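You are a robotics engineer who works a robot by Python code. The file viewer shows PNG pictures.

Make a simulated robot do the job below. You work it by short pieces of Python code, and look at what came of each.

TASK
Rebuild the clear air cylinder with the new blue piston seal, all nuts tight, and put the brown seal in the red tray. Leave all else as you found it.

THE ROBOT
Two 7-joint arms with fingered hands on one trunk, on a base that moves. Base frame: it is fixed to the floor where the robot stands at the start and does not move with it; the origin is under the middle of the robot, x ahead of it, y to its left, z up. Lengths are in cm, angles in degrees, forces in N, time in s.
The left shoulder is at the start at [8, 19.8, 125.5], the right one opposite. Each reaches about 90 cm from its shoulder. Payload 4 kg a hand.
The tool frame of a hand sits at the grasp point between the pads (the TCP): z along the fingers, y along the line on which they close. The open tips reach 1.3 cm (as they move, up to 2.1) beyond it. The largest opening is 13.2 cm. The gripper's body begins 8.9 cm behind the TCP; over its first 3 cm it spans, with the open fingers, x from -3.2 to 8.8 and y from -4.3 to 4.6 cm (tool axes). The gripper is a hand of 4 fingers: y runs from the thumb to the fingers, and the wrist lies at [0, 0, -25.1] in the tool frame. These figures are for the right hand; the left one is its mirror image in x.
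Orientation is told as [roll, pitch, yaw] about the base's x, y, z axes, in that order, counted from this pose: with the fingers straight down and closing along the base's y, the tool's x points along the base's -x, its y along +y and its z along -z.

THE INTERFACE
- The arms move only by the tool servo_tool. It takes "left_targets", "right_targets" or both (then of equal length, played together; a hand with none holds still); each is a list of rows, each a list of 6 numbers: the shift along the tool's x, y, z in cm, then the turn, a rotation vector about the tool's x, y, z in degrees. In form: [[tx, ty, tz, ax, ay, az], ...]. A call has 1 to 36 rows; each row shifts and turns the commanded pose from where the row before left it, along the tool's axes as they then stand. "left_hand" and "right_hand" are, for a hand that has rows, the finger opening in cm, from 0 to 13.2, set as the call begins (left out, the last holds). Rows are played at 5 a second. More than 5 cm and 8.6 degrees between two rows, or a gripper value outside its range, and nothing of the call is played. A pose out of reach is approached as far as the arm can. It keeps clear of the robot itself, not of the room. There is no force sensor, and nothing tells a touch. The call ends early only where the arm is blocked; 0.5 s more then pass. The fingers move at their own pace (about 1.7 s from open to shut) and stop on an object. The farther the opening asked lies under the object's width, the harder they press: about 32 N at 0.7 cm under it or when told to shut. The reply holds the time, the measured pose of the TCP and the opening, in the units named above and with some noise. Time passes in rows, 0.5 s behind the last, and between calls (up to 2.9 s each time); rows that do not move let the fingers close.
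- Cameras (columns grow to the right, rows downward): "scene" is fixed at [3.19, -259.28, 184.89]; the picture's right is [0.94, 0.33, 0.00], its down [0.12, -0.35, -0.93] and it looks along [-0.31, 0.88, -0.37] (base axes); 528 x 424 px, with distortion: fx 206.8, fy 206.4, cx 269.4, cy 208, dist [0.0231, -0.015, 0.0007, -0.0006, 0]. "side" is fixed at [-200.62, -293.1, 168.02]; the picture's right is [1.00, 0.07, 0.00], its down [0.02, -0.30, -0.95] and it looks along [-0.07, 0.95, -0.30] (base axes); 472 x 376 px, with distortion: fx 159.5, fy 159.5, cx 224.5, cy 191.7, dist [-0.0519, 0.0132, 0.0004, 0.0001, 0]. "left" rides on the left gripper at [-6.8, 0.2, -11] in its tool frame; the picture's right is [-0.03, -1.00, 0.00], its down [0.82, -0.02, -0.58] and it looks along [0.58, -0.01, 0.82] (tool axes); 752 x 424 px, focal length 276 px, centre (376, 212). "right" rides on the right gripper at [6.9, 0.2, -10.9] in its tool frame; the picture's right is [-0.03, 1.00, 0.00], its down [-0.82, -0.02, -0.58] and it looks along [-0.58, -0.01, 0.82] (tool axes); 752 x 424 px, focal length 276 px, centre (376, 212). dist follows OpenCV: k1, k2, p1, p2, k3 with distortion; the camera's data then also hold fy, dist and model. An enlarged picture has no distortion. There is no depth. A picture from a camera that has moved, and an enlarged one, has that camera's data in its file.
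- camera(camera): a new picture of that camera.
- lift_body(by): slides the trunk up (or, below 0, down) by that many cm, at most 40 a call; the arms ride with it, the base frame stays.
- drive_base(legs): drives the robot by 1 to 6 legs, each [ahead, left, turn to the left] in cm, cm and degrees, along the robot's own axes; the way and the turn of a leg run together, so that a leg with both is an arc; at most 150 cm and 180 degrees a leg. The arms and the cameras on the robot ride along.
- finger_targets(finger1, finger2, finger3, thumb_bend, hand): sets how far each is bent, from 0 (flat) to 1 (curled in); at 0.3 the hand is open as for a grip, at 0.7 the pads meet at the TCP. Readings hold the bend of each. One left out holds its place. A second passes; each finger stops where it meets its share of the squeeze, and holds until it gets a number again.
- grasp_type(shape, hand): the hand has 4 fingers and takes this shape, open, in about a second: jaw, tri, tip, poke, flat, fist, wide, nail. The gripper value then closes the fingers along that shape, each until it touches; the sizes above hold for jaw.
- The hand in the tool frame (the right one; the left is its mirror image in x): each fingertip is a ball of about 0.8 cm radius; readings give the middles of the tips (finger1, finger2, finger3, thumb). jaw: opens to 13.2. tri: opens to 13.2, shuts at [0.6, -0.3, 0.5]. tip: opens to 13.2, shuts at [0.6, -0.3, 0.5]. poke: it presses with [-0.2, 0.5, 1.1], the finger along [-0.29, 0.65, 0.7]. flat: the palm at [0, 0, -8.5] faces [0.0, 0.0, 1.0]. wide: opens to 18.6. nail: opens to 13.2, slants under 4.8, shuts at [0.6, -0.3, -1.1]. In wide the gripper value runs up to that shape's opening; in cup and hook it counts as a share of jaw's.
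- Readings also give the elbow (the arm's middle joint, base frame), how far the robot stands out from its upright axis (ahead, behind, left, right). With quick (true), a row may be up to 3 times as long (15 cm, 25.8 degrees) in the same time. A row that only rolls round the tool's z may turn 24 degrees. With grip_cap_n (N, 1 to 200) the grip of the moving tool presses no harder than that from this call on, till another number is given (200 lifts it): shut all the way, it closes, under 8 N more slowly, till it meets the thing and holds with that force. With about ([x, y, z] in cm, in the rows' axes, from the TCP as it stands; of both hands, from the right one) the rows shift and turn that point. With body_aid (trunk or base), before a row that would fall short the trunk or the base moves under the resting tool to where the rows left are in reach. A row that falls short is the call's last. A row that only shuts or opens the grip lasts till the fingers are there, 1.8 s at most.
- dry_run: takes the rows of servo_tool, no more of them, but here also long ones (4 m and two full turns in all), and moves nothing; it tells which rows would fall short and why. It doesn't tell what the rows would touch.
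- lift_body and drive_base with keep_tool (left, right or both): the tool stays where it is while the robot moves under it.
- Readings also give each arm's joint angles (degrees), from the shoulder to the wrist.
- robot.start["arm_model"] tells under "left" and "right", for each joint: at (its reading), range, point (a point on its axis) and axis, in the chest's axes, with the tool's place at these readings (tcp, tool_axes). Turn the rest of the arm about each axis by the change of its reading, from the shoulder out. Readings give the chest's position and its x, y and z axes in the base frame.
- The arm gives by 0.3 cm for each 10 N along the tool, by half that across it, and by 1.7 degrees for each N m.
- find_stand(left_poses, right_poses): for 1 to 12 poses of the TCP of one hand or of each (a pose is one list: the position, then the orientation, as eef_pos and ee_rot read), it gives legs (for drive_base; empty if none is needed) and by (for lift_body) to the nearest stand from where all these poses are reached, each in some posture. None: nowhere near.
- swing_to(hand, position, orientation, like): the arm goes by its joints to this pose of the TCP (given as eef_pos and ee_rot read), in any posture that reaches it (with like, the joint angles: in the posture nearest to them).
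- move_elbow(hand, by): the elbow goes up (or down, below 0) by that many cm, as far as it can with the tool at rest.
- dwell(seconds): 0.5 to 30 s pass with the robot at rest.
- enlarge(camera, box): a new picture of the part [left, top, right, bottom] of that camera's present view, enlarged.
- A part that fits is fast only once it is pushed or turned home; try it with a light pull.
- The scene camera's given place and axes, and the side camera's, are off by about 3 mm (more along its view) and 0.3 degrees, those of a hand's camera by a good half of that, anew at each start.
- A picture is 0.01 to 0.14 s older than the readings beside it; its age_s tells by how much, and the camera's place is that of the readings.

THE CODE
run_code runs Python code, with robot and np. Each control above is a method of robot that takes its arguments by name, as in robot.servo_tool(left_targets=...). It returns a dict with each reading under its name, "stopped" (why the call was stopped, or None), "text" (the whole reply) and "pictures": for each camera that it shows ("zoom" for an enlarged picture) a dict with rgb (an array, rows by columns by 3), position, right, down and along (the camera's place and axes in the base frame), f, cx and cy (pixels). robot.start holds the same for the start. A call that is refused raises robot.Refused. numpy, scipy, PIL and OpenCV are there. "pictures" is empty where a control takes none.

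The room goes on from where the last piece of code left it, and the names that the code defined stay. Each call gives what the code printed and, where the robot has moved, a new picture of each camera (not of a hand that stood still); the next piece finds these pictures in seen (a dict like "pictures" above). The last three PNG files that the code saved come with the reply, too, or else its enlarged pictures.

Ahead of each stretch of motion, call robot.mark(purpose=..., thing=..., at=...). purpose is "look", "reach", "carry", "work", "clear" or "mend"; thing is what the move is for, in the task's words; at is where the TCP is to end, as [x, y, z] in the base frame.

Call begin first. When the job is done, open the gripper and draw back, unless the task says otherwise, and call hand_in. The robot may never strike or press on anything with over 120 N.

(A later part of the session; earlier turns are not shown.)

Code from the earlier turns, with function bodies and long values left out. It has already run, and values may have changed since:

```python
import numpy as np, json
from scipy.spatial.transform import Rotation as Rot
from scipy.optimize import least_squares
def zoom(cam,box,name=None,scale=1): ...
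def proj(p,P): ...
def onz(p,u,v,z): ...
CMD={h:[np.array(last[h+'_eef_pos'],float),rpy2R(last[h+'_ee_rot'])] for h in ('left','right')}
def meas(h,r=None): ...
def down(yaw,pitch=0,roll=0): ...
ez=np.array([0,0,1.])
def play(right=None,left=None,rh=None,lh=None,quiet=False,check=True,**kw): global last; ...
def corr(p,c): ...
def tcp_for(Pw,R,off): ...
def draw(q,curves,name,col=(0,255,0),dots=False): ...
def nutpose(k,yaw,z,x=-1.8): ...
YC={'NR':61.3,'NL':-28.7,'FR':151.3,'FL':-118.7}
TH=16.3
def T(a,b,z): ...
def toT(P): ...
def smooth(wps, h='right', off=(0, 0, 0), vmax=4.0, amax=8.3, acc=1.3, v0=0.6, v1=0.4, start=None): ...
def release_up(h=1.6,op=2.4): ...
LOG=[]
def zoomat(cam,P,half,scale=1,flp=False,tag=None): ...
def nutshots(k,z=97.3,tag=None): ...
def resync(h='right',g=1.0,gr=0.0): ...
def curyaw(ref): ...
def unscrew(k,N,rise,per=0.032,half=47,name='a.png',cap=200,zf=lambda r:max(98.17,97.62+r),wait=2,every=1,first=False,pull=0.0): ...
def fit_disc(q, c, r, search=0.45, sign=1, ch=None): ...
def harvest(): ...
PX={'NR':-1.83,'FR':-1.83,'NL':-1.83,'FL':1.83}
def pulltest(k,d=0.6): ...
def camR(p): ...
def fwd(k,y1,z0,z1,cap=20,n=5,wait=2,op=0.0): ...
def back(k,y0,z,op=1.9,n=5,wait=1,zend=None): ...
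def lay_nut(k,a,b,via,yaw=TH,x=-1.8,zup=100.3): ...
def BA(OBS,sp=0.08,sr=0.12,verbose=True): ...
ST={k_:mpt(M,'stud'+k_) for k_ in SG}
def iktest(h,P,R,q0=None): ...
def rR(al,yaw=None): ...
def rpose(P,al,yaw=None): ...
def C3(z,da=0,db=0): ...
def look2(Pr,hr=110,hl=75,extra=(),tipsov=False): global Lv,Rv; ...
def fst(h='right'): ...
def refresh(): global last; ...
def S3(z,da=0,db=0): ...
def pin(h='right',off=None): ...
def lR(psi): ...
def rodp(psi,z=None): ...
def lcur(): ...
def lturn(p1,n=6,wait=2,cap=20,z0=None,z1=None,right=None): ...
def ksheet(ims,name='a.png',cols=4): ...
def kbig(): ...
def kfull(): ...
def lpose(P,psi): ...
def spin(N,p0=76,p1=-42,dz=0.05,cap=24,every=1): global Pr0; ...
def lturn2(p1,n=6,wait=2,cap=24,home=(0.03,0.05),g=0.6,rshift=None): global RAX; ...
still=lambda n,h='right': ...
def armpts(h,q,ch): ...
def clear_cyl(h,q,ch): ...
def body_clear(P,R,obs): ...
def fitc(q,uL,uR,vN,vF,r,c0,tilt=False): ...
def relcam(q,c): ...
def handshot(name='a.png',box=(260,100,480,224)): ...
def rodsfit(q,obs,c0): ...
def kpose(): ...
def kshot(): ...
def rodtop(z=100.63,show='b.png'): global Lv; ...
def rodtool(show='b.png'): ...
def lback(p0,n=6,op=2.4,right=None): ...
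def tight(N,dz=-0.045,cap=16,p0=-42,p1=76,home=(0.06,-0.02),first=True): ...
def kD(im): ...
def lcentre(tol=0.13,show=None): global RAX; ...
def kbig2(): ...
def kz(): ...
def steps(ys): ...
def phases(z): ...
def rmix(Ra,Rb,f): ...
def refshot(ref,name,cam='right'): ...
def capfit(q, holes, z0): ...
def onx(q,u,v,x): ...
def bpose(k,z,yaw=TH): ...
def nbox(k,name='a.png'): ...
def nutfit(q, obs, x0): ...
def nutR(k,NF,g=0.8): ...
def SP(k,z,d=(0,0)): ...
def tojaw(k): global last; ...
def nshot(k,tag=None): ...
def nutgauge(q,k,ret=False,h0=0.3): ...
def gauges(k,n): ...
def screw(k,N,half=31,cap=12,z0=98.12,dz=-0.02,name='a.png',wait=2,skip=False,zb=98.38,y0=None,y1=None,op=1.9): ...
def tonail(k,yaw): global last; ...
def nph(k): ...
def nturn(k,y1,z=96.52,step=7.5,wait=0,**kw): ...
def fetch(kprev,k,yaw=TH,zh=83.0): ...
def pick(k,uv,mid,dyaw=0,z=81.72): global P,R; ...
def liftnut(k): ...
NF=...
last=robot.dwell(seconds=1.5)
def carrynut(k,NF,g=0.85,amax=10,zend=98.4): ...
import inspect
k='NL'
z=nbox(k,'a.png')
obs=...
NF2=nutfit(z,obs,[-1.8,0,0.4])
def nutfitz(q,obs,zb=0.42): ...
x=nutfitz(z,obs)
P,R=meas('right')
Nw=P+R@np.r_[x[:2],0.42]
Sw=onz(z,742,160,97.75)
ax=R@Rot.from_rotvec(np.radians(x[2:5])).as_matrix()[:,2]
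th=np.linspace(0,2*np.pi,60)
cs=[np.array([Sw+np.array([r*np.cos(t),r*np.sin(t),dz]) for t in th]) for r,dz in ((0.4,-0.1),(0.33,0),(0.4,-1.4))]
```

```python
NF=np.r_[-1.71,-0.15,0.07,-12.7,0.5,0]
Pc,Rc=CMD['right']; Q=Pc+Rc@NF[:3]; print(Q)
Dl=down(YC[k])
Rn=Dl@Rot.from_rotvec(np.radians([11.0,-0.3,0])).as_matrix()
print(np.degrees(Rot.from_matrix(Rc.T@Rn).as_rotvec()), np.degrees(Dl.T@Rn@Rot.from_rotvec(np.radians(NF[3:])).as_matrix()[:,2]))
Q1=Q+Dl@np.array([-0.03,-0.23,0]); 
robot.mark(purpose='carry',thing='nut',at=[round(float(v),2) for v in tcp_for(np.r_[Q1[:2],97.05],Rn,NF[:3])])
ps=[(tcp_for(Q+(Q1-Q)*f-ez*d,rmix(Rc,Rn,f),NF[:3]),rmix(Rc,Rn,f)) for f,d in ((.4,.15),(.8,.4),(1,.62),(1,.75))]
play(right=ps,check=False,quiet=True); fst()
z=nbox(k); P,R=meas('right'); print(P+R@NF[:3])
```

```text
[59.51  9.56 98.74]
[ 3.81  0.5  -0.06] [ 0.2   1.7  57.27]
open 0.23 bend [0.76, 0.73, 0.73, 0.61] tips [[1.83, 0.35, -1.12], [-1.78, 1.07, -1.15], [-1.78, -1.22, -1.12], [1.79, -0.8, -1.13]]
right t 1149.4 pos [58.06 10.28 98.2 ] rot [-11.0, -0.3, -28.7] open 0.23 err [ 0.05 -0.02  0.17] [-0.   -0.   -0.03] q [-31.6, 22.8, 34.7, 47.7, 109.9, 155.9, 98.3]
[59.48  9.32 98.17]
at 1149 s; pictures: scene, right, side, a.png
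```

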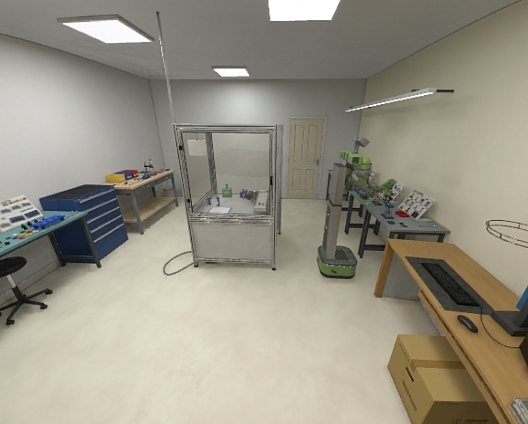

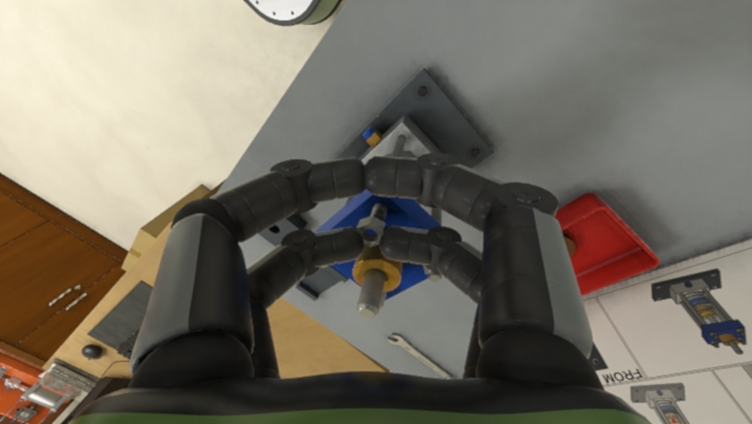

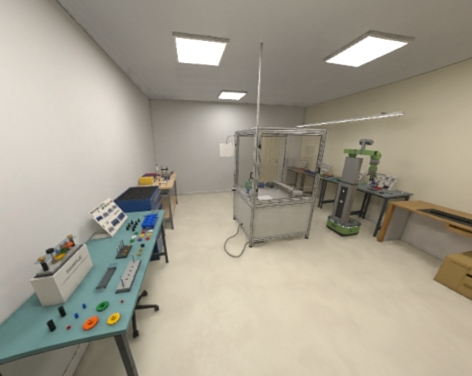

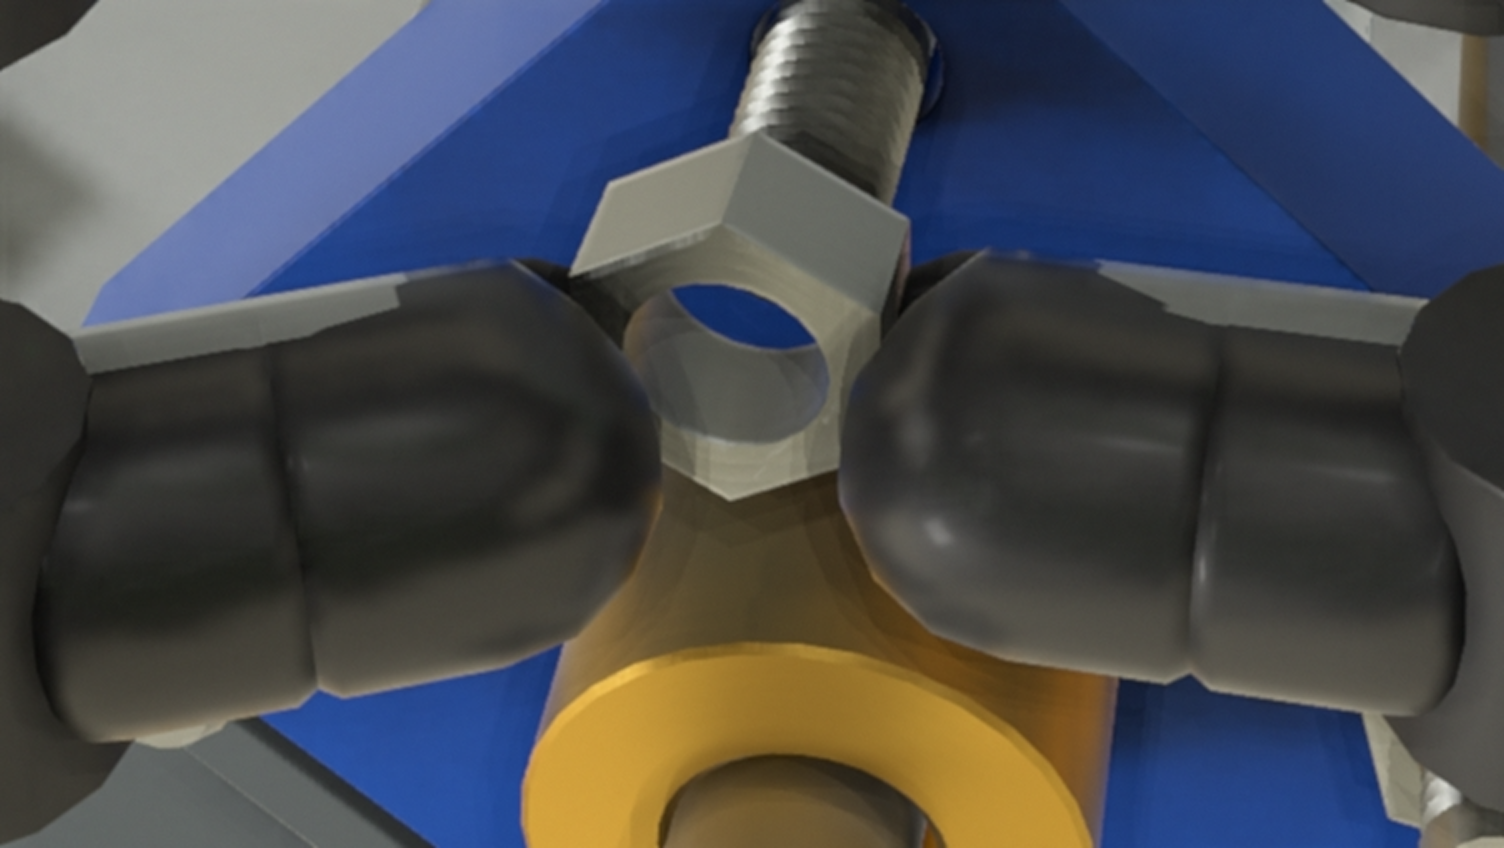

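```python
def studcheck(z,NF,k,name='a.png'):
    P,R=meas('right'); Nw=P+R@NF[:3]; th=np.linspace(0,2*np.pi,60)
    cs=[np.array([np.r_[Nw[:2],h]+np.array([0.4*np.cos(t),0.4*np.sin(t),0]) for t in th]) for h in (Nw[2],97.75,97.05,96.35)]
    draw(z,cs,name); print(Nw)
studcheck(z,NF,k)
```

```text
[59.48  9.32 98.17]
at 1149 s; pictures: a.png
```

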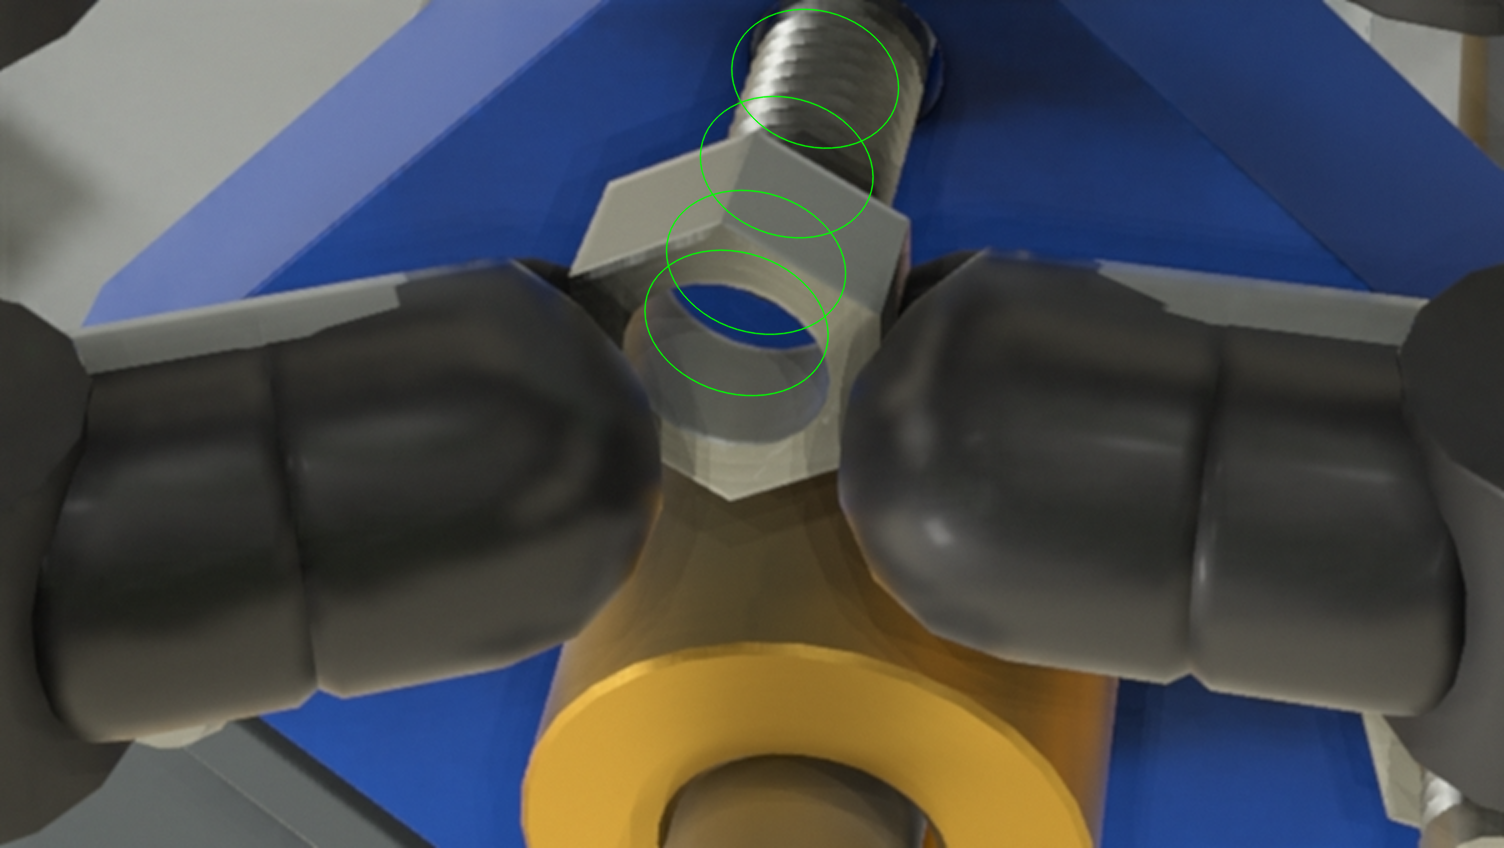

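```python
NF3=nutfit(z,obs,[-1.8,0,0.4]); studcheck(z,NF3,k)
P,R=meas('right'); Nw=P+R@NF3[:3]
Sw=onz(z,846,50,96.35); print(Sw, Dl.T@(Sw-Nw))
```

```text
bottom centre [-1.52 -0.04  0.19] tilt [-12.6   0.5   0.7] rms 1.0
[59.36  9.48 98.03]
[59.4   9.54 96.35] [-0.    0.07  1.68]
at 1149 s; pictures: a.png
```

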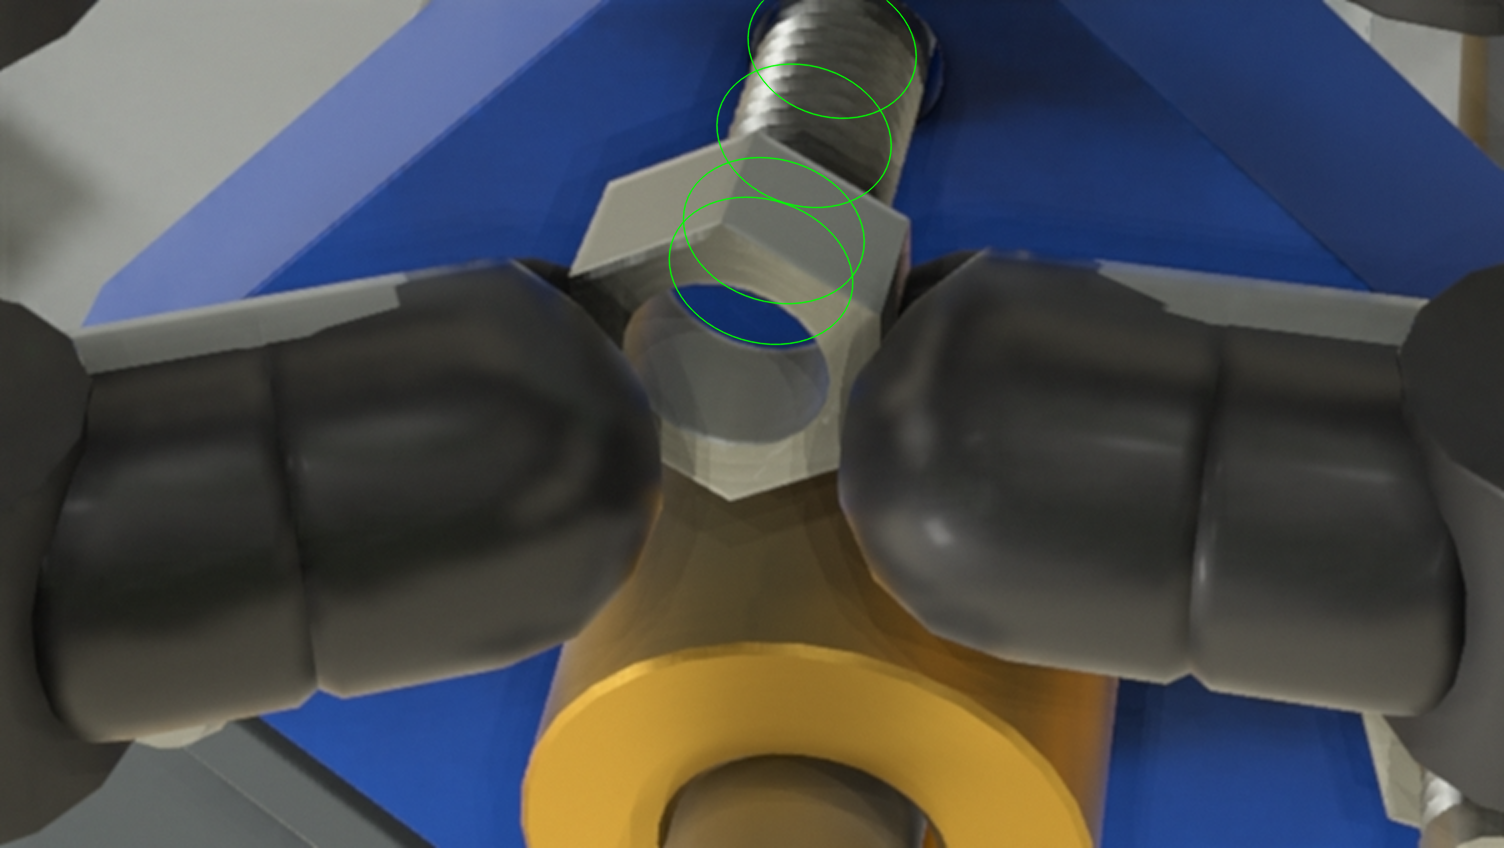

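```python
Pc,Rc=CMD['right']; d=Dl@np.array([0,0.06,0])
play(right=[(Pc+d-ez*h,Rc) for h in (0.08,0.3,0.55,0.8,1.0)],check=False,quiet=True); fst()
z=nbox(k)
```

```text
open 0.22 bend [0.76, 0.73, 0.73, 0.61] tips [[1.83, 0.35, -1.12], [-1.78, 1.07, -1.15], [-1.78, -1.22, -1.12], [1.79, -0.8, -1.13]]
right t 1150.6 pos [58.07 10.34 97.1 ] rot [-11.1, -0.3, -28.7] open 0.22 err [ 0.03 -0.01  0.07] [-0.09  0.05 -0.03] q [-31.6, 23.9, 31.2, 49.2, 112.2, 153.4, 100.6]
at 1151 s; pictures: scene, right, side, a.png
```

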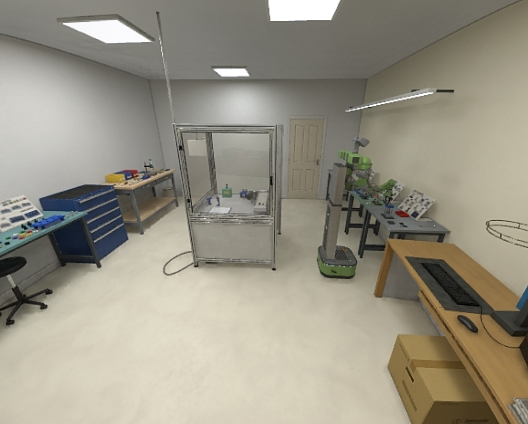

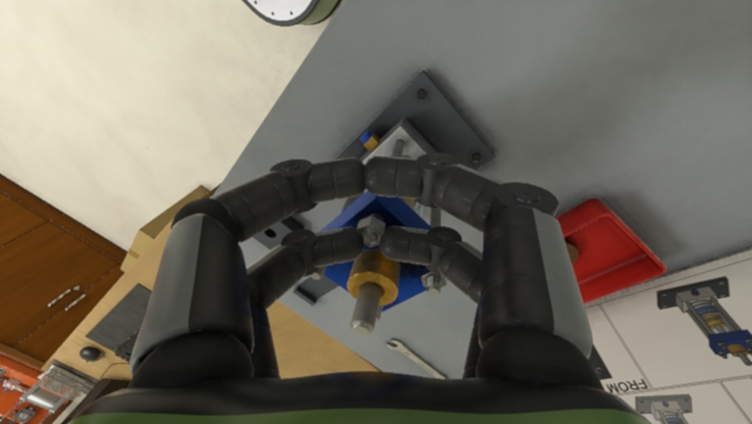

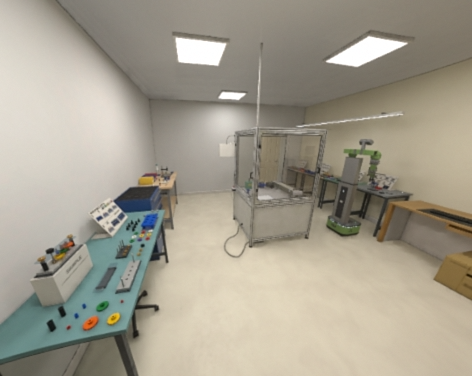

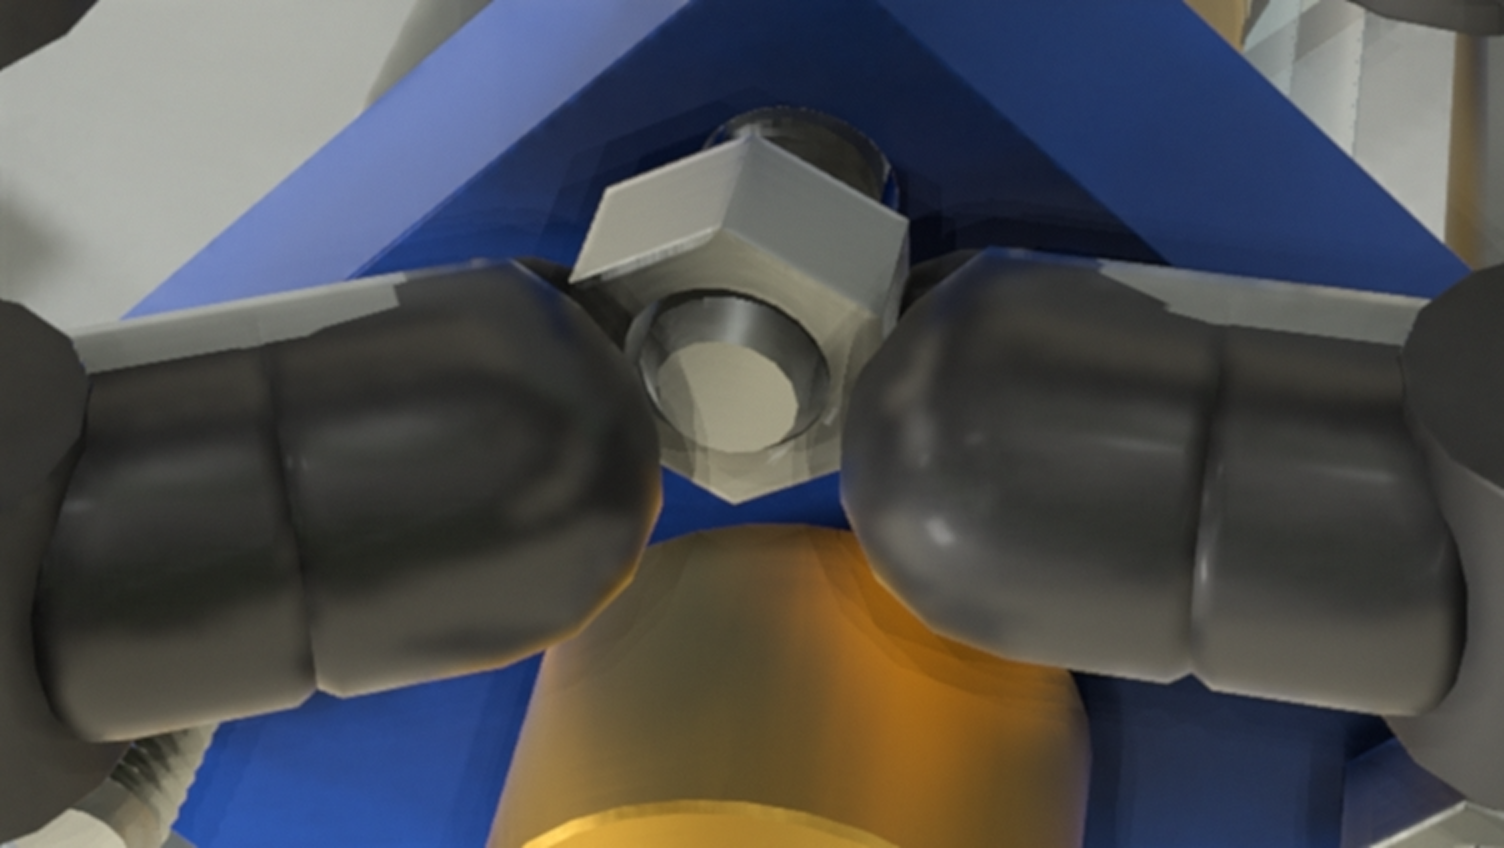

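```python
play(right=still(1),rh=2.3,check=False,quiet=True)
tojaw(k)
q=nph(k); draw(q,[],'b.png')
print(nutgauge(q,k)[:3])
```

```text
(0.525, 15.058, 0.0)
at 1157 s; pictures: scene, right, side, b.png
```

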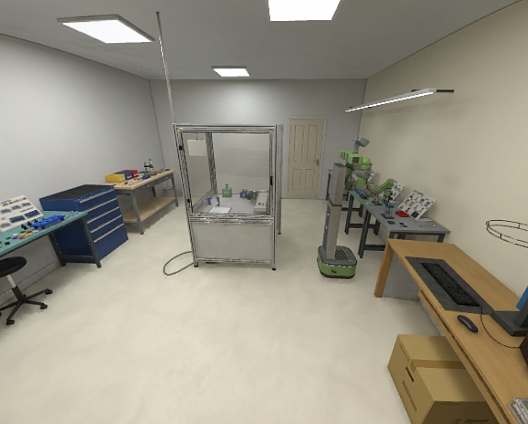

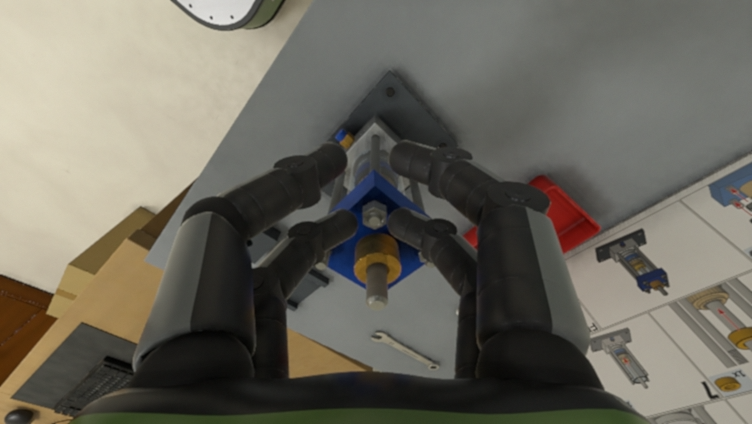

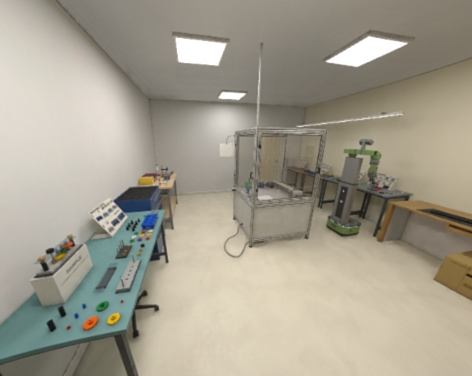

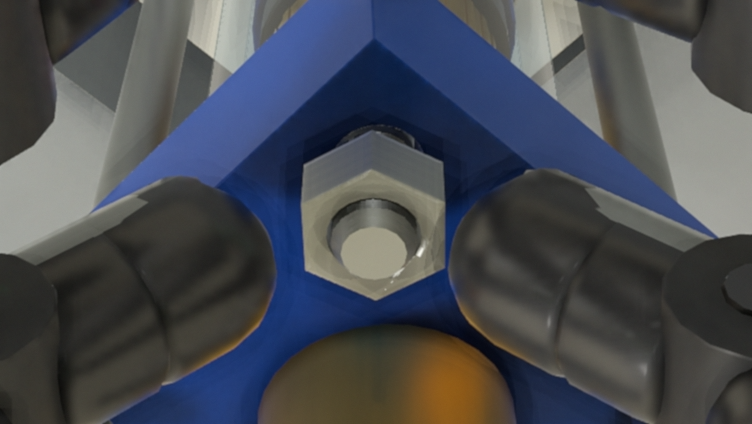

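```python
screw(k,6,half=31,cap=12,z0=98.1,y0=YC[k]); gauges(k,6)
```

```text
0 dt 0.9 2.0 back [-0.02 -0.02  0.17] err [0.08 0.02 0.2 ] yaw -59.8 tips 1.23 -1.09
1 dt 1.2 2.3 back [0.01 0.03 0.1 ] err [0.03 0.13 0.09] yaw -60.0 tips 1.24 -1.1
2 dt 1.3 2.4 back [ 0.13 -0.14 -0.05] err [ 0.03 -0.03 -0.03] yaw -59.9 tips 1.28 -1.12
3 dt 2.0 2.1 back [-0.09  0.06  0.03] err [-0.01  0.1  -0.15] yaw -59.9 tips 1.25 -1.15
4 dt 1.2 2.1 back [-0.01 -0.01 -0.06] err [-0.03 -0.03 -0.03] yaw -59.8 tips 1.15 -1.14
5 dt 1.3 2.0 back [ 0.04 -0.05  0.02] err [ 0.01  0.06 -0.07] yaw -59.8 tips 1.22 -1.17
[(0.512, 15.101, -0.004), (0.507, 49.689, 0.001), (0.484, 48.524, 0.001), (0.475, 47.35, 0.005), (0.494, 52.609, 0.002), (0.446, 48.414, 0.002)]
at 1178 s; pictures: scene, right, side, a.png
```

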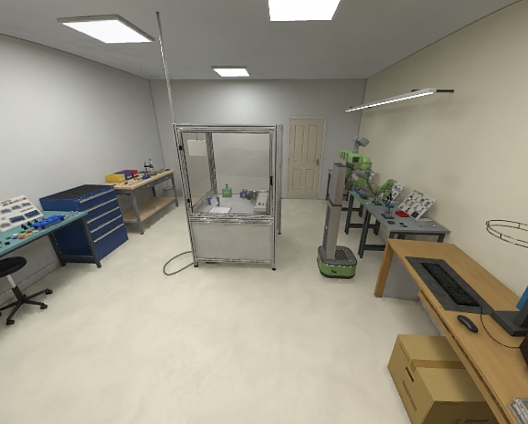

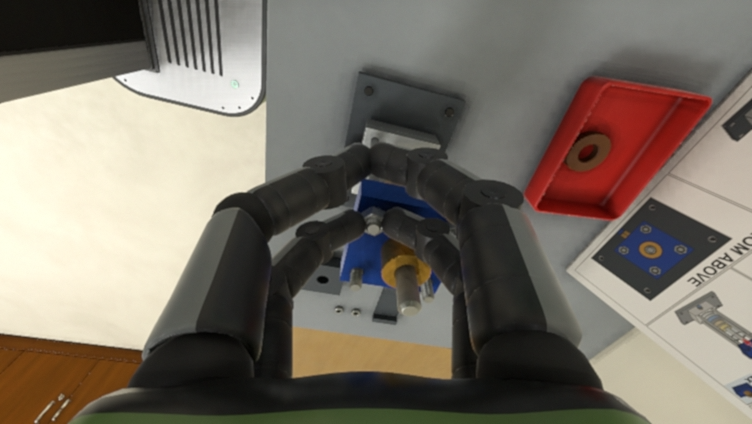

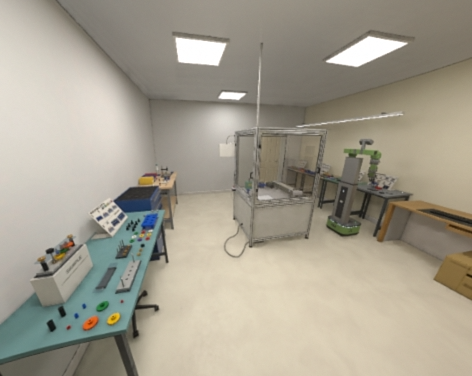

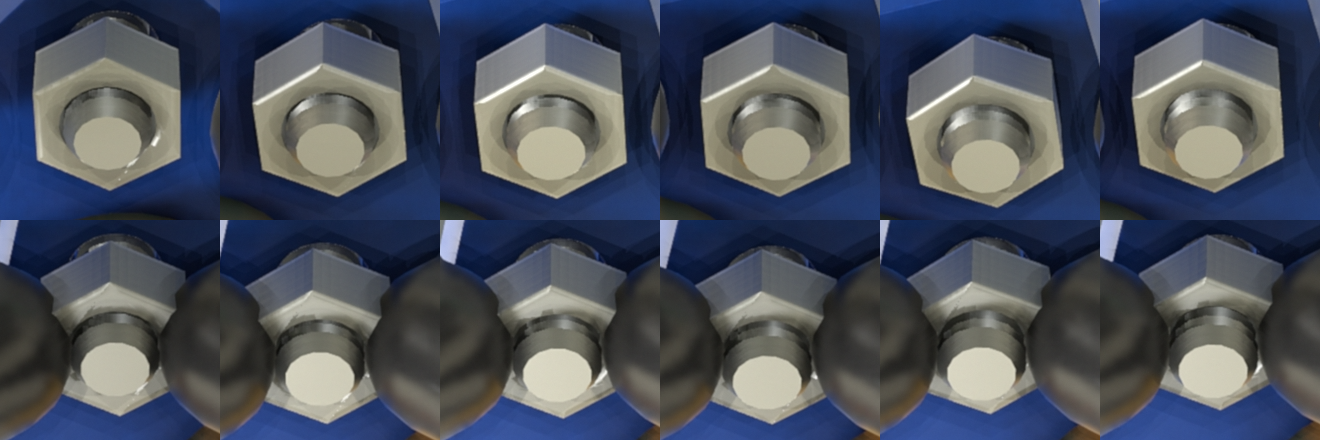

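```python
print(last['right_fingertips'])
screw(k,8,half=31,cap=12,z0=98.1); gauges(k,8)
```

```text
[[1.86, 0.51, 0.38], [-1.87, 1.22, 0.55], [-1.78, -1.17, 0.38], [1.81, -0.55, 0.33]]
0 dt 1.3 2.5 back [ 0.11 -0.02 -0.04] err [ 0.12 -0.   -0.08] yaw -60.0 tips 1.15 -1.1
1 dt 1.1 2.3 back [-0.1  -0.05 -0.09] err [0.03 0.04 0.01] yaw -60.1 tips 1.18 -1.04
2 dt 1.2 2.2 back [0.09 0.03 0.07] err [ 0.04  0.08 -0.13] yaw -59.9 tips 1.18 -1.21
3 dt 1.2 2.3 back [-0.01  0.12 -0.03] err [-0.04  0.15 -0.02] yaw -59.8 tips 1.22 -1.1
4 dt 1.1 2.1 back [-0.02 -0.05  0.  ] err [ 0.05  0.09 -0.03] yaw -59.9 tips 1.16 -0.99
5 dt 1.3 2.1 back [-0.02  0.11 -0.08] err [0.03 0.01 0.11] yaw -59.9 tips 1.21 -1.14
6 dt 1.2 2.5 back [ 0.03 -0.02 -0.15] err [0.04 0.02 0.18] yaw -60.0 tips 0.94 -0.77
7 dt 1.3 2.1 back [0.11 0.13 0.06] err [ 0.01 -0.02  0.4 ] yaw -60.1 tips 0.9 -0.69
[(0.435, 50.411, -0.003), (0.396, 56.216, 0.001), (0.393, 55.554, -0.002), (0.342, 58.901, 0.001), (0.344, 56.334, 0.002), (0.322, 54.114, 0.0), (0.305, 54.117, -0.008), (0.279, 54.335, 0.004)]
at 1205 s; pictures: scene, right, side, a.png
```

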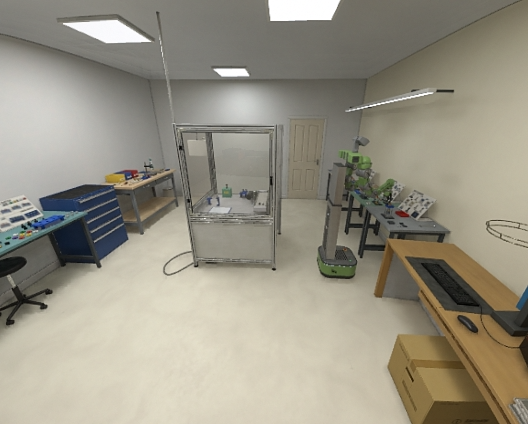

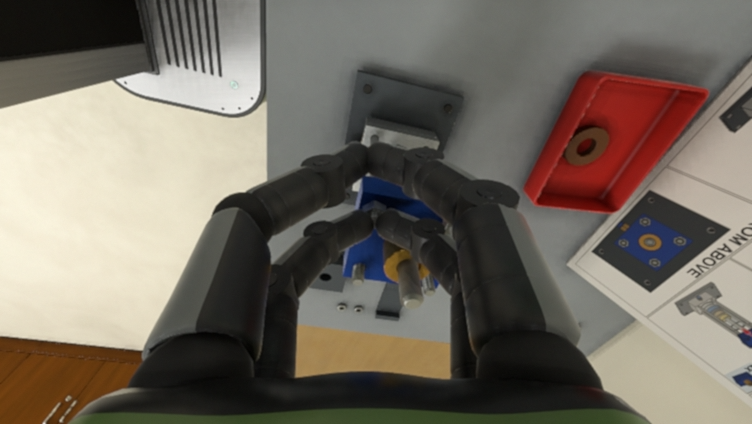

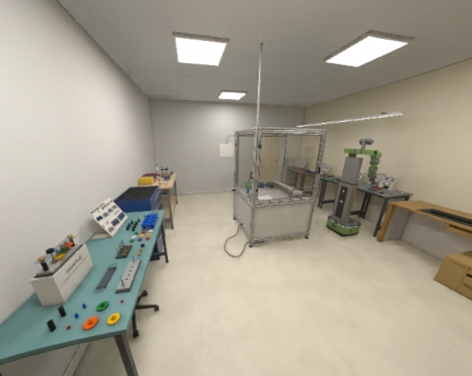

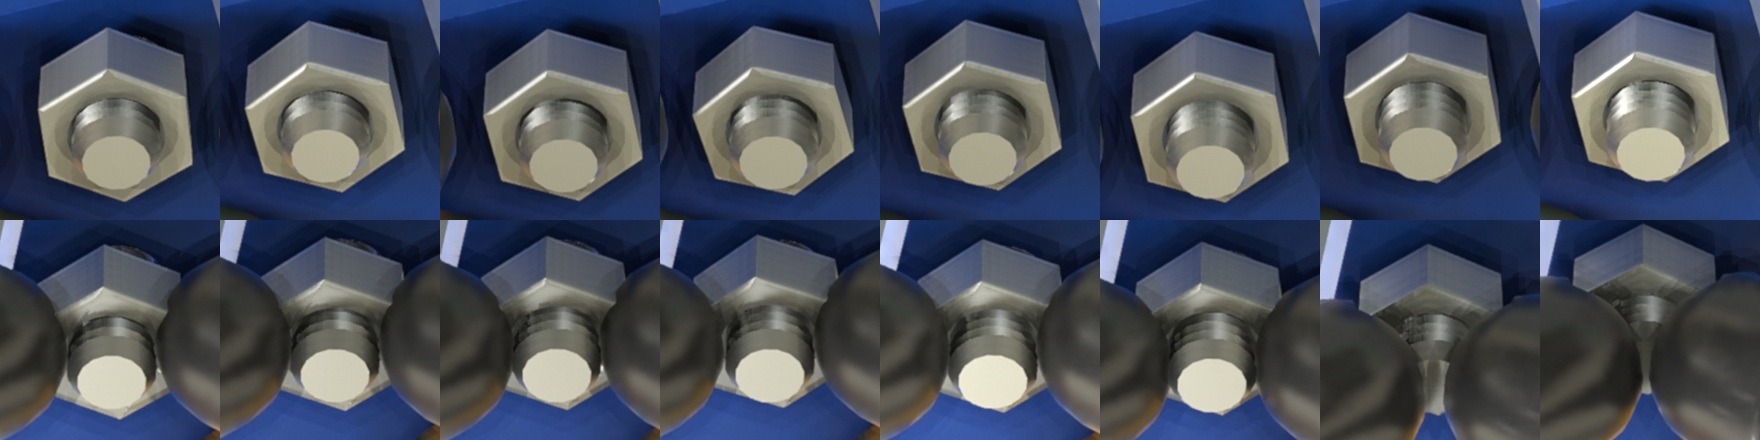

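```python
for l in LOG[-60:]:
    r=l[3]
    print(l[1],r['t'],r['right_eef_pos'],r['right_ee_rot'][2],r.get('right_gripper',None),np.array(r['right_fingertips'])[:,1:].ravel().tolist())
print([kk for kk in last.keys()])
```

```text
FL 1011.6 [63.65, 12.63, 98.07] 107.3 None [1.7, 0.55, 1.71, 0.53, -1.7, 0.46, -1.66, 0.59]
FL 1015.5 [63.56, 12.59, 98.34] 107.3 None [1.67, 0.54, 1.72, 0.56, -1.63, 0.55, -1.76, 0.49]
FL 1019.1 [63.47, 12.65, 98.2] 107.2 None [1.74, 0.62, 1.68, 0.5, -1.76, 0.49, -1.71, 0.49]
FL 1022.9 [63.57, 12.61, 98.24] 107.7 None [1.82, 0.5, 1.74, 0.52, -1.72, 0.52, -1.81, 0.54]
FL 1026.8 [63.56, 12.63, 98.1] 107.6 None [1.68, 0.51, 1.73, 0.46, -1.7, 0.49, -1.67, 0.52]
FL 1030.8 [63.8, 12.69, 98.18] 107.3 None [1.69, 0.46, 1.71, 0.52, -1.63, 0.52, -1.77, 0.54]
FL 1034.8 [63.64, 12.68, 98.16] 107.4 None [1.69, 0.52, 1.72, 0.45, -1.7, 0.49, -1.68, 0.56]
FL 1038.7 [63.64, 12.7, 98.12] 107.5 None [1.78, 0.53, 1.69, 0.5, -1.69, 0.49, -1.71, 0.55]
FL 1042.4 [63.6, 12.69, 98.13] 108.5 None [1.63, 0.52, 1.79, 0.58, -1.77, 0.46, -1.75, 0.52]
FL 1046.4 [63.42, 12.58, 98.25] 108.4 None [1.8, 0.59, 1.66, 0.52, -1.76, 0.52, -1.87, 0.41]
FL 1050.4 [63.49, 12.54, 98.18] 108.4 None [1.6, 0.53, 1.73, 0.54, -1.71, 0.52, -1.51, 0.51]
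FL 1054.2 [63.51, 12.54, 98.17] 108.4 None [1.85, 0.46, 1.75, 0.55, -1.71, 0.52, -1.69, 0.47]
FL 1058.2 [63.51, 12.51, 98.19] 108.5 None [1.8, 0.52, 1.67, 0.51, -1.64, 0.45, -1.72, 0.47]
FL 1062.3 [63.52, 12.49, 98.34] 108.4 None [1.81, 0.51, 1.77, 0.45, -1.74, 0.56, -1.64, 0.55]
FL 1066.3 [63.68, 12.55, 98.29] 108.4 None [1.85, 0.57, 1.77, 0.46, -1.66, 0.45, -1.74, 0.57]
FL 1069.9 [64.56, 12.53, 98.23] 76.2 None [1.75, 0.55, 1.66, 0.52, -1.67, 0.52, -1.83, 0.53]
FL 1073.1 [64.07, 12.57, 98.08] 92.3 None [1.8, 0.47, 1.72, 0.58, -1.76, 0.48, -1.74, 0.44]
FL 1076.3 [63.94, 12.59, 98.19] 92.2 None [1.72, 0.65, 1.71, 0.47, -1.7, 0.48, -1.79, 0.66]
FL 1079.6 [64.02, 12.57, 98.2] 92.3 None [1.77, 0.52, 1.68, 0.48, -1.77, 0.47, -1.69, 0.41]
FL 1082.8 [64.03, 12.89, 98.17] 92.3 None [1.83, 0.45, 1.63, 0.47, -1.73, 0.44, -1.72, 0.41]
FL 1086.1 [63.93, 12.77, 98.24] 92.5 None [1.62, 0.46, 1.72, 0.55, -1.68, 0.43, -1.76, 0.53]
FL 1089.5 [64.08, 12.72, 98.19] 95.4 None [1.85, 0.51, 1.7, 0.52, -1.7, 0.46, -1.67, 0.54]
FL 1093.3 [63.92, 12.54, 98.08] 95.5 None [1.67, 0.48, 1.67, 0.49, -1.71, 0.53, -1.83, 0.51]
FL 1097.1 [64.0, 12.77, 98.14] 95.6 None [1.73, 0.5, 1.74, 0.51, -1.77, 0.51, -1.71, 0.5]
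FL 1100.9 [63.83, 12.64, 98.08] 95.5 None [1.82, 0.54, 1.69, 0.48, -1.73, 0.48, -1.63, 0.44]
FL 1104.7 [64.01, 12.63, 98.15] 95.8 None [1.65, 0.51, 1.7, 0.56, -1.69, 0.47, -1.78, 0.48]
FL 1108.5 [63.8, 12.64, 98.14] 99.4 None [1.83, 0.52, 1.7, 0.48, -1.67, 0.42, -1.8, 0.5]
FL 1112.3 [63.77, 12.57, 98.04] 99.4 None [1.81, 0.42, 1.69, 0.41, -1.77, 0.52, -1.65, 0.5]
FL 1116.4 [63.88, 12.61, 98.08] 97.2 None [1.63, 0.45, 1.83, 0.64, -1.68, 0.48, -1.68, 0.43]
NL 1157.7 [57.85, 10.36, 98.35] -28.7 None [1.73, 0.5, 1.7, 0.48, -1.72, 0.48, -1.85, 0.51]
NL 1160.9 [57.66, 9.46, 98.28] 2.4 None [1.65, 0.53, 1.82, 0.48, -1.83, 0.54, -1.77, 0.53]
NL 1164.5 [57.78, 9.29, 98.13] 2.5 None [1.84, 0.48, 1.82, 0.48, -1.74, 0.54, -1.71, 0.43]
NL 1168.9 [57.56, 9.49, 98.21] 2.1 None [1.77, 0.51, 1.84, 0.48, -1.68, 0.56, -1.77, 0.52]
NL 1172.2 [57.64, 9.42, 98.12] 2.3 None [1.69, 0.51, 1.78, 0.52, -1.78, 0.49, -1.76, 0.57]
NL 1175.6 [57.69, 9.38, 98.2] 2.2 None [1.72, 0.46, 1.76, 0.52, -1.71, 0.58, -1.7, 0.42]
NL 1178.9 [57.76, 9.41, 98.14] 2.3 None [1.65, 0.5, 1.82, 0.51, -1.75, 0.56, -1.66, 0.5]
NL 1182.5 [57.55, 9.38, 98.09] 2.5 None [1.69, 0.55, 1.82, 0.43, -1.66, 0.51, -1.63, 0.52]
NL 1186.0 [57.74, 9.46, 98.25] 2.3 None [1.81, 0.5, 1.87, 0.61, -1.65, 0.46, -1.64, 0.46]
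NL 1189.4 [57.64, 9.55, 98.15] 2.3 None [1.69, 0.49, 1.75, 0.5, -1.8, 0.47, -1.71, 0.45]
NL 1192.8 [57.63, 9.38, 98.18] 2.5 None [1.69, 0.57, 1.94, 0.55, -1.74, 0.48, -1.82, 0.43]
NL 1196.2 [57.63, 9.54, 98.1] 2.2 None [1.73, 0.51, 1.83, 0.54, -1.75, 0.51, -1.67, 0.51]
NL 1199.5 [57.68, 9.41, 98.03] 2.4 None [1.73, 0.49, 1.77, 0.52, -1.83, 0.45, -1.78, 0.51]
NL 1203.3 [57.76, 9.56, 98.24] 2.2 None [1.77, 0.48, 1.83, 0.54, -1.79, 0.5, -1.67, 0.54]
['stopped', 'text', 't', 'left_eef_pos', 'left_ee_rot', 'left_opening', 'left_shape', 'left_bend', 'left_fingertips', 'left_joint angles', 'left_elbow', 'right_eef_pos', 'right_ee_rot', 'right_opening', 'right_shape', 'right_bend', 'right_fingertips', 'right_joint angles', 'right_elbow', "right joints allow a turn about the tool's z of", 'trunk travel left (down, up)', 'robot x, y, heading', 'stands out', 'chest position', 'chest axes', 'pictures']
at 1205 s; pictures: none, as the robot has not moved
```

```python
screw(k,7,half=32,cap=12,z0=98.05); gauges(k,7)
```

```text
0 dt 1.4 2.1 back [-0.06 -0.16  0.07] err [-0.02  0.05  0.04] yaw -60.9 tips 1.19 -1.04
1 dt 1.3 2.4 back [-0.05 -0.14 -0.03] err [0.23 0.17 0.05] yaw -60.5 tips 0.99 -1.12
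2 dt 1.2 2.1 back [-0.08 -0.01  0.01] err [0.17 0.06 0.32] yaw -60.7 tips 0.79 -0.94
3 dt 1.3 2.4 back [ 0.13  0.05 -0.03] err [ 0.18 -0.12  0.21] yaw -60.6 tips 0.79 -0.78
4 dt 1.4 2.1 back [ 0.19 -0.01  0.02] err [0.11 0.   0.08] yaw -60.6 tips 0.76 -0.91
5 dt 1.4 2.1 back [-0.03  0.05  0.03] err [0.15 0.07 0.07] yaw -60.4 tips 1.08 -1.11
6 dt 1.2 2.4 back [ 0.08 -0.09 -0.08] err [ 0.06 -0.1   0.09] yaw -60.5 tips 1.15 -1.16
[(0.271, 45.019, 0.003), (0.27, 45.683, 0.003), (0.243, 45.215, -0.002), (0.211, 48.051, 0.012), (0.176, 42.558, -0.006), (0.193, 48.183, 0.011), (0.171, 48.51, 0.002)]
at 1230 s; pictures: scene, right, side, a.png
```

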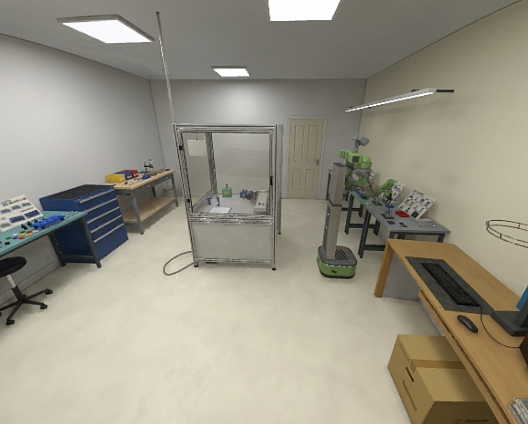

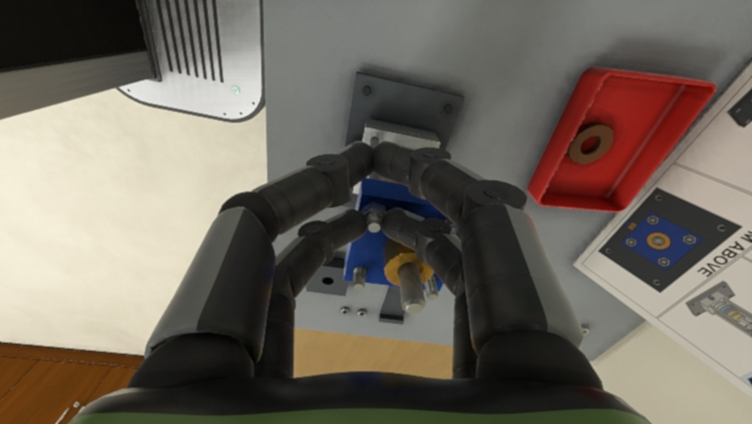

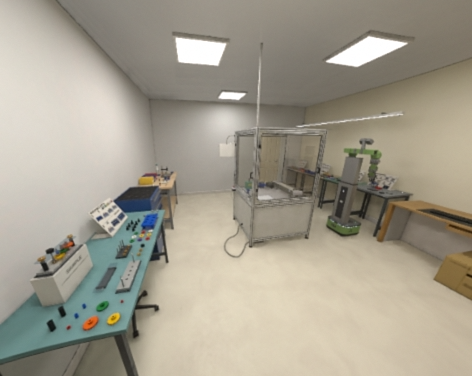

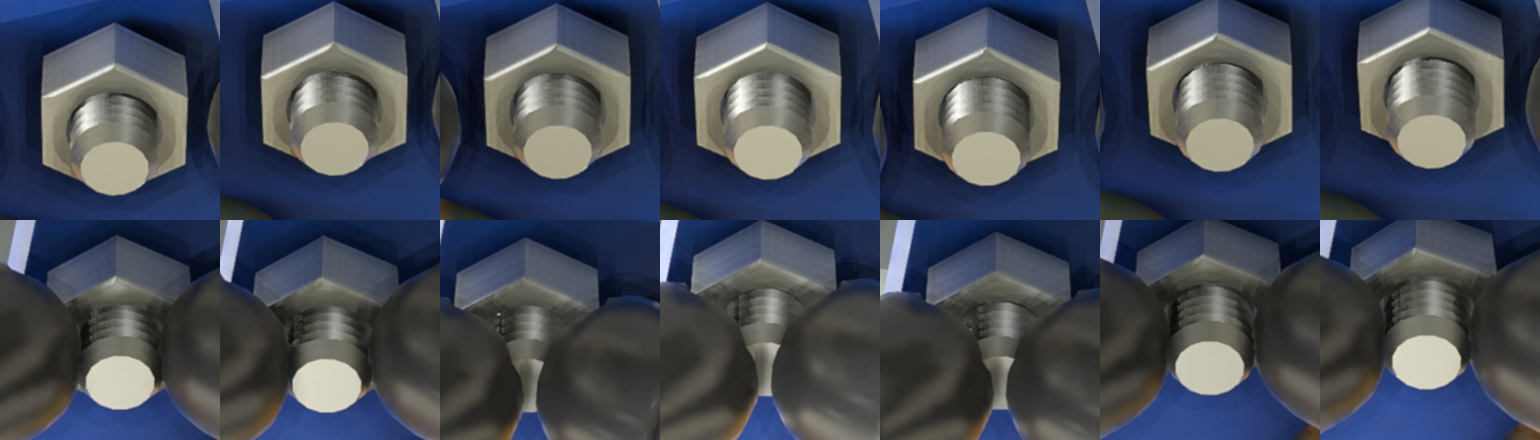

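```python
screw(k,3,half=32,cap=12,z0=98.05,name='b.png'); gauges(k,3)
screw(k,3,half=34,cap=200,z0=98.05,wait=3); gauges(k,3)
```

```text
0 dt 1.3 2.0 back [ 0.12 -0.04  0.01] err [ 0.07 -0.07  0.08] yaw -60.3 tips 1.14 -1.11
1 dt 1.5 2.3 back [0.14 0.02 0.  ] err [-0.11 -0.04  0.01] yaw -60.6 tips 1.32 -1.02
2 dt 1.5 2.3 back [-0.11 -0.1  -0.08] err [ 0.03 -0.03  0.22] yaw -60.9 tips 0.87 -0.91
[(0.119, 48.522, -0.002), (0.101, 49.269, -0.012), (0.094, 55.499, 0.015)]
0 dt 1.6 2.5 back [ 0.08 -0.   -0.01] err [ 0.03 -0.01  0.15] yaw -62.6 tips 0.82 -0.91
1 dt 1.5 2.5 back [ 0.02  0.01 -0.09] err [0.07 0.1  0.15] yaw -62.5 tips 0.85 -0.9
2 dt 1.4 2.7 back [-0.05  0.05 -0.14] err [0.23 0.03 0.4 ] yaw -62.6 tips 0.63 -0.96
[(0.087, 35.72, -0.001), (0.102, 11.211, 0.005), (0.087, 45.028, 0.008)]
at 1253 s; pictures: scene, side, b.png, a.png
```

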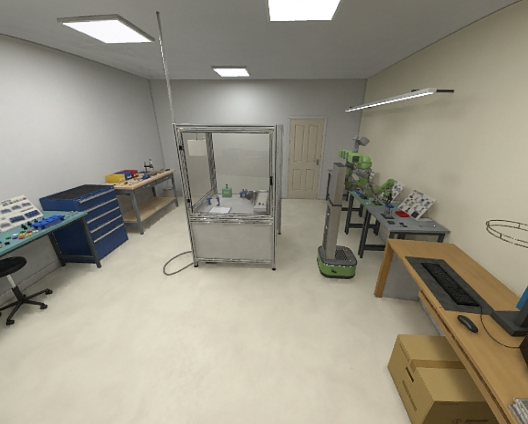

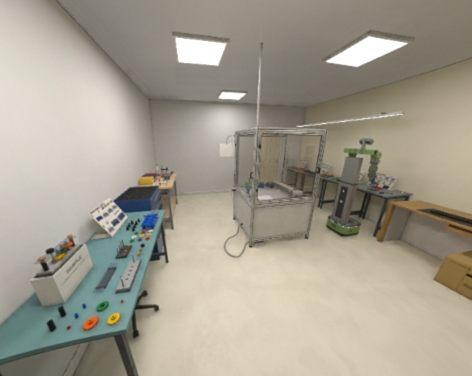

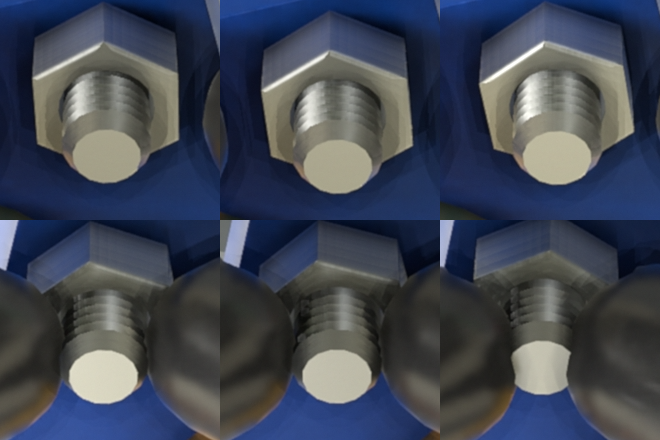

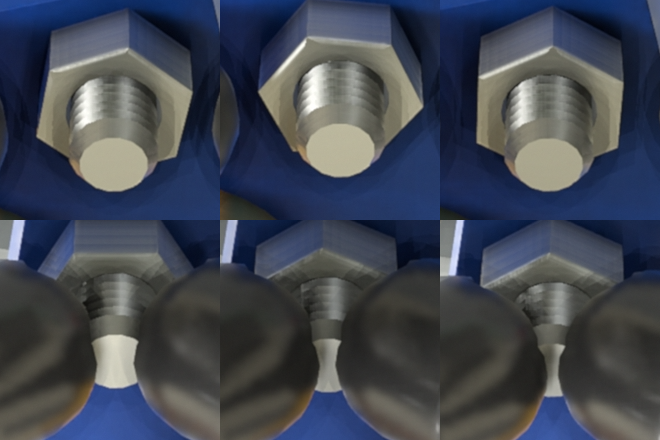

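```python
robot.mark(purpose='work',thing='nut',at=[round(float(v),2) for v in nutpose(k,YC[k]-26,96.52,PX[k])[0]])
tonail(k,YC[k]+25); fst()
q=nph(k); draw(q,[],'b.png'); print(nutgauge(q,k)[:3])
```

```text
open 2.13 bend [0.69, 0.69, 0.69, 0.53] tips [[1.84, 1.9, -1.1], [-1.82, 1.81, -1.12], [-1.81, -1.89, -1.11], [1.89, -1.82, -1.1]]
right t 1260.0 pos [57.61  9.63 96.49] rot [-0.3, 0.1, -3.8] open 2.13 err [-0.04  0.01 -0.06] [-0.29  0.12 -0.1 ] q [-29.8, 19.2, 16.9, 77.6, 117.5, 150.7, 77.3]
(0.108, 55.937, 0.004)
at 1260 s; pictures: scene, right, side, b.png
```

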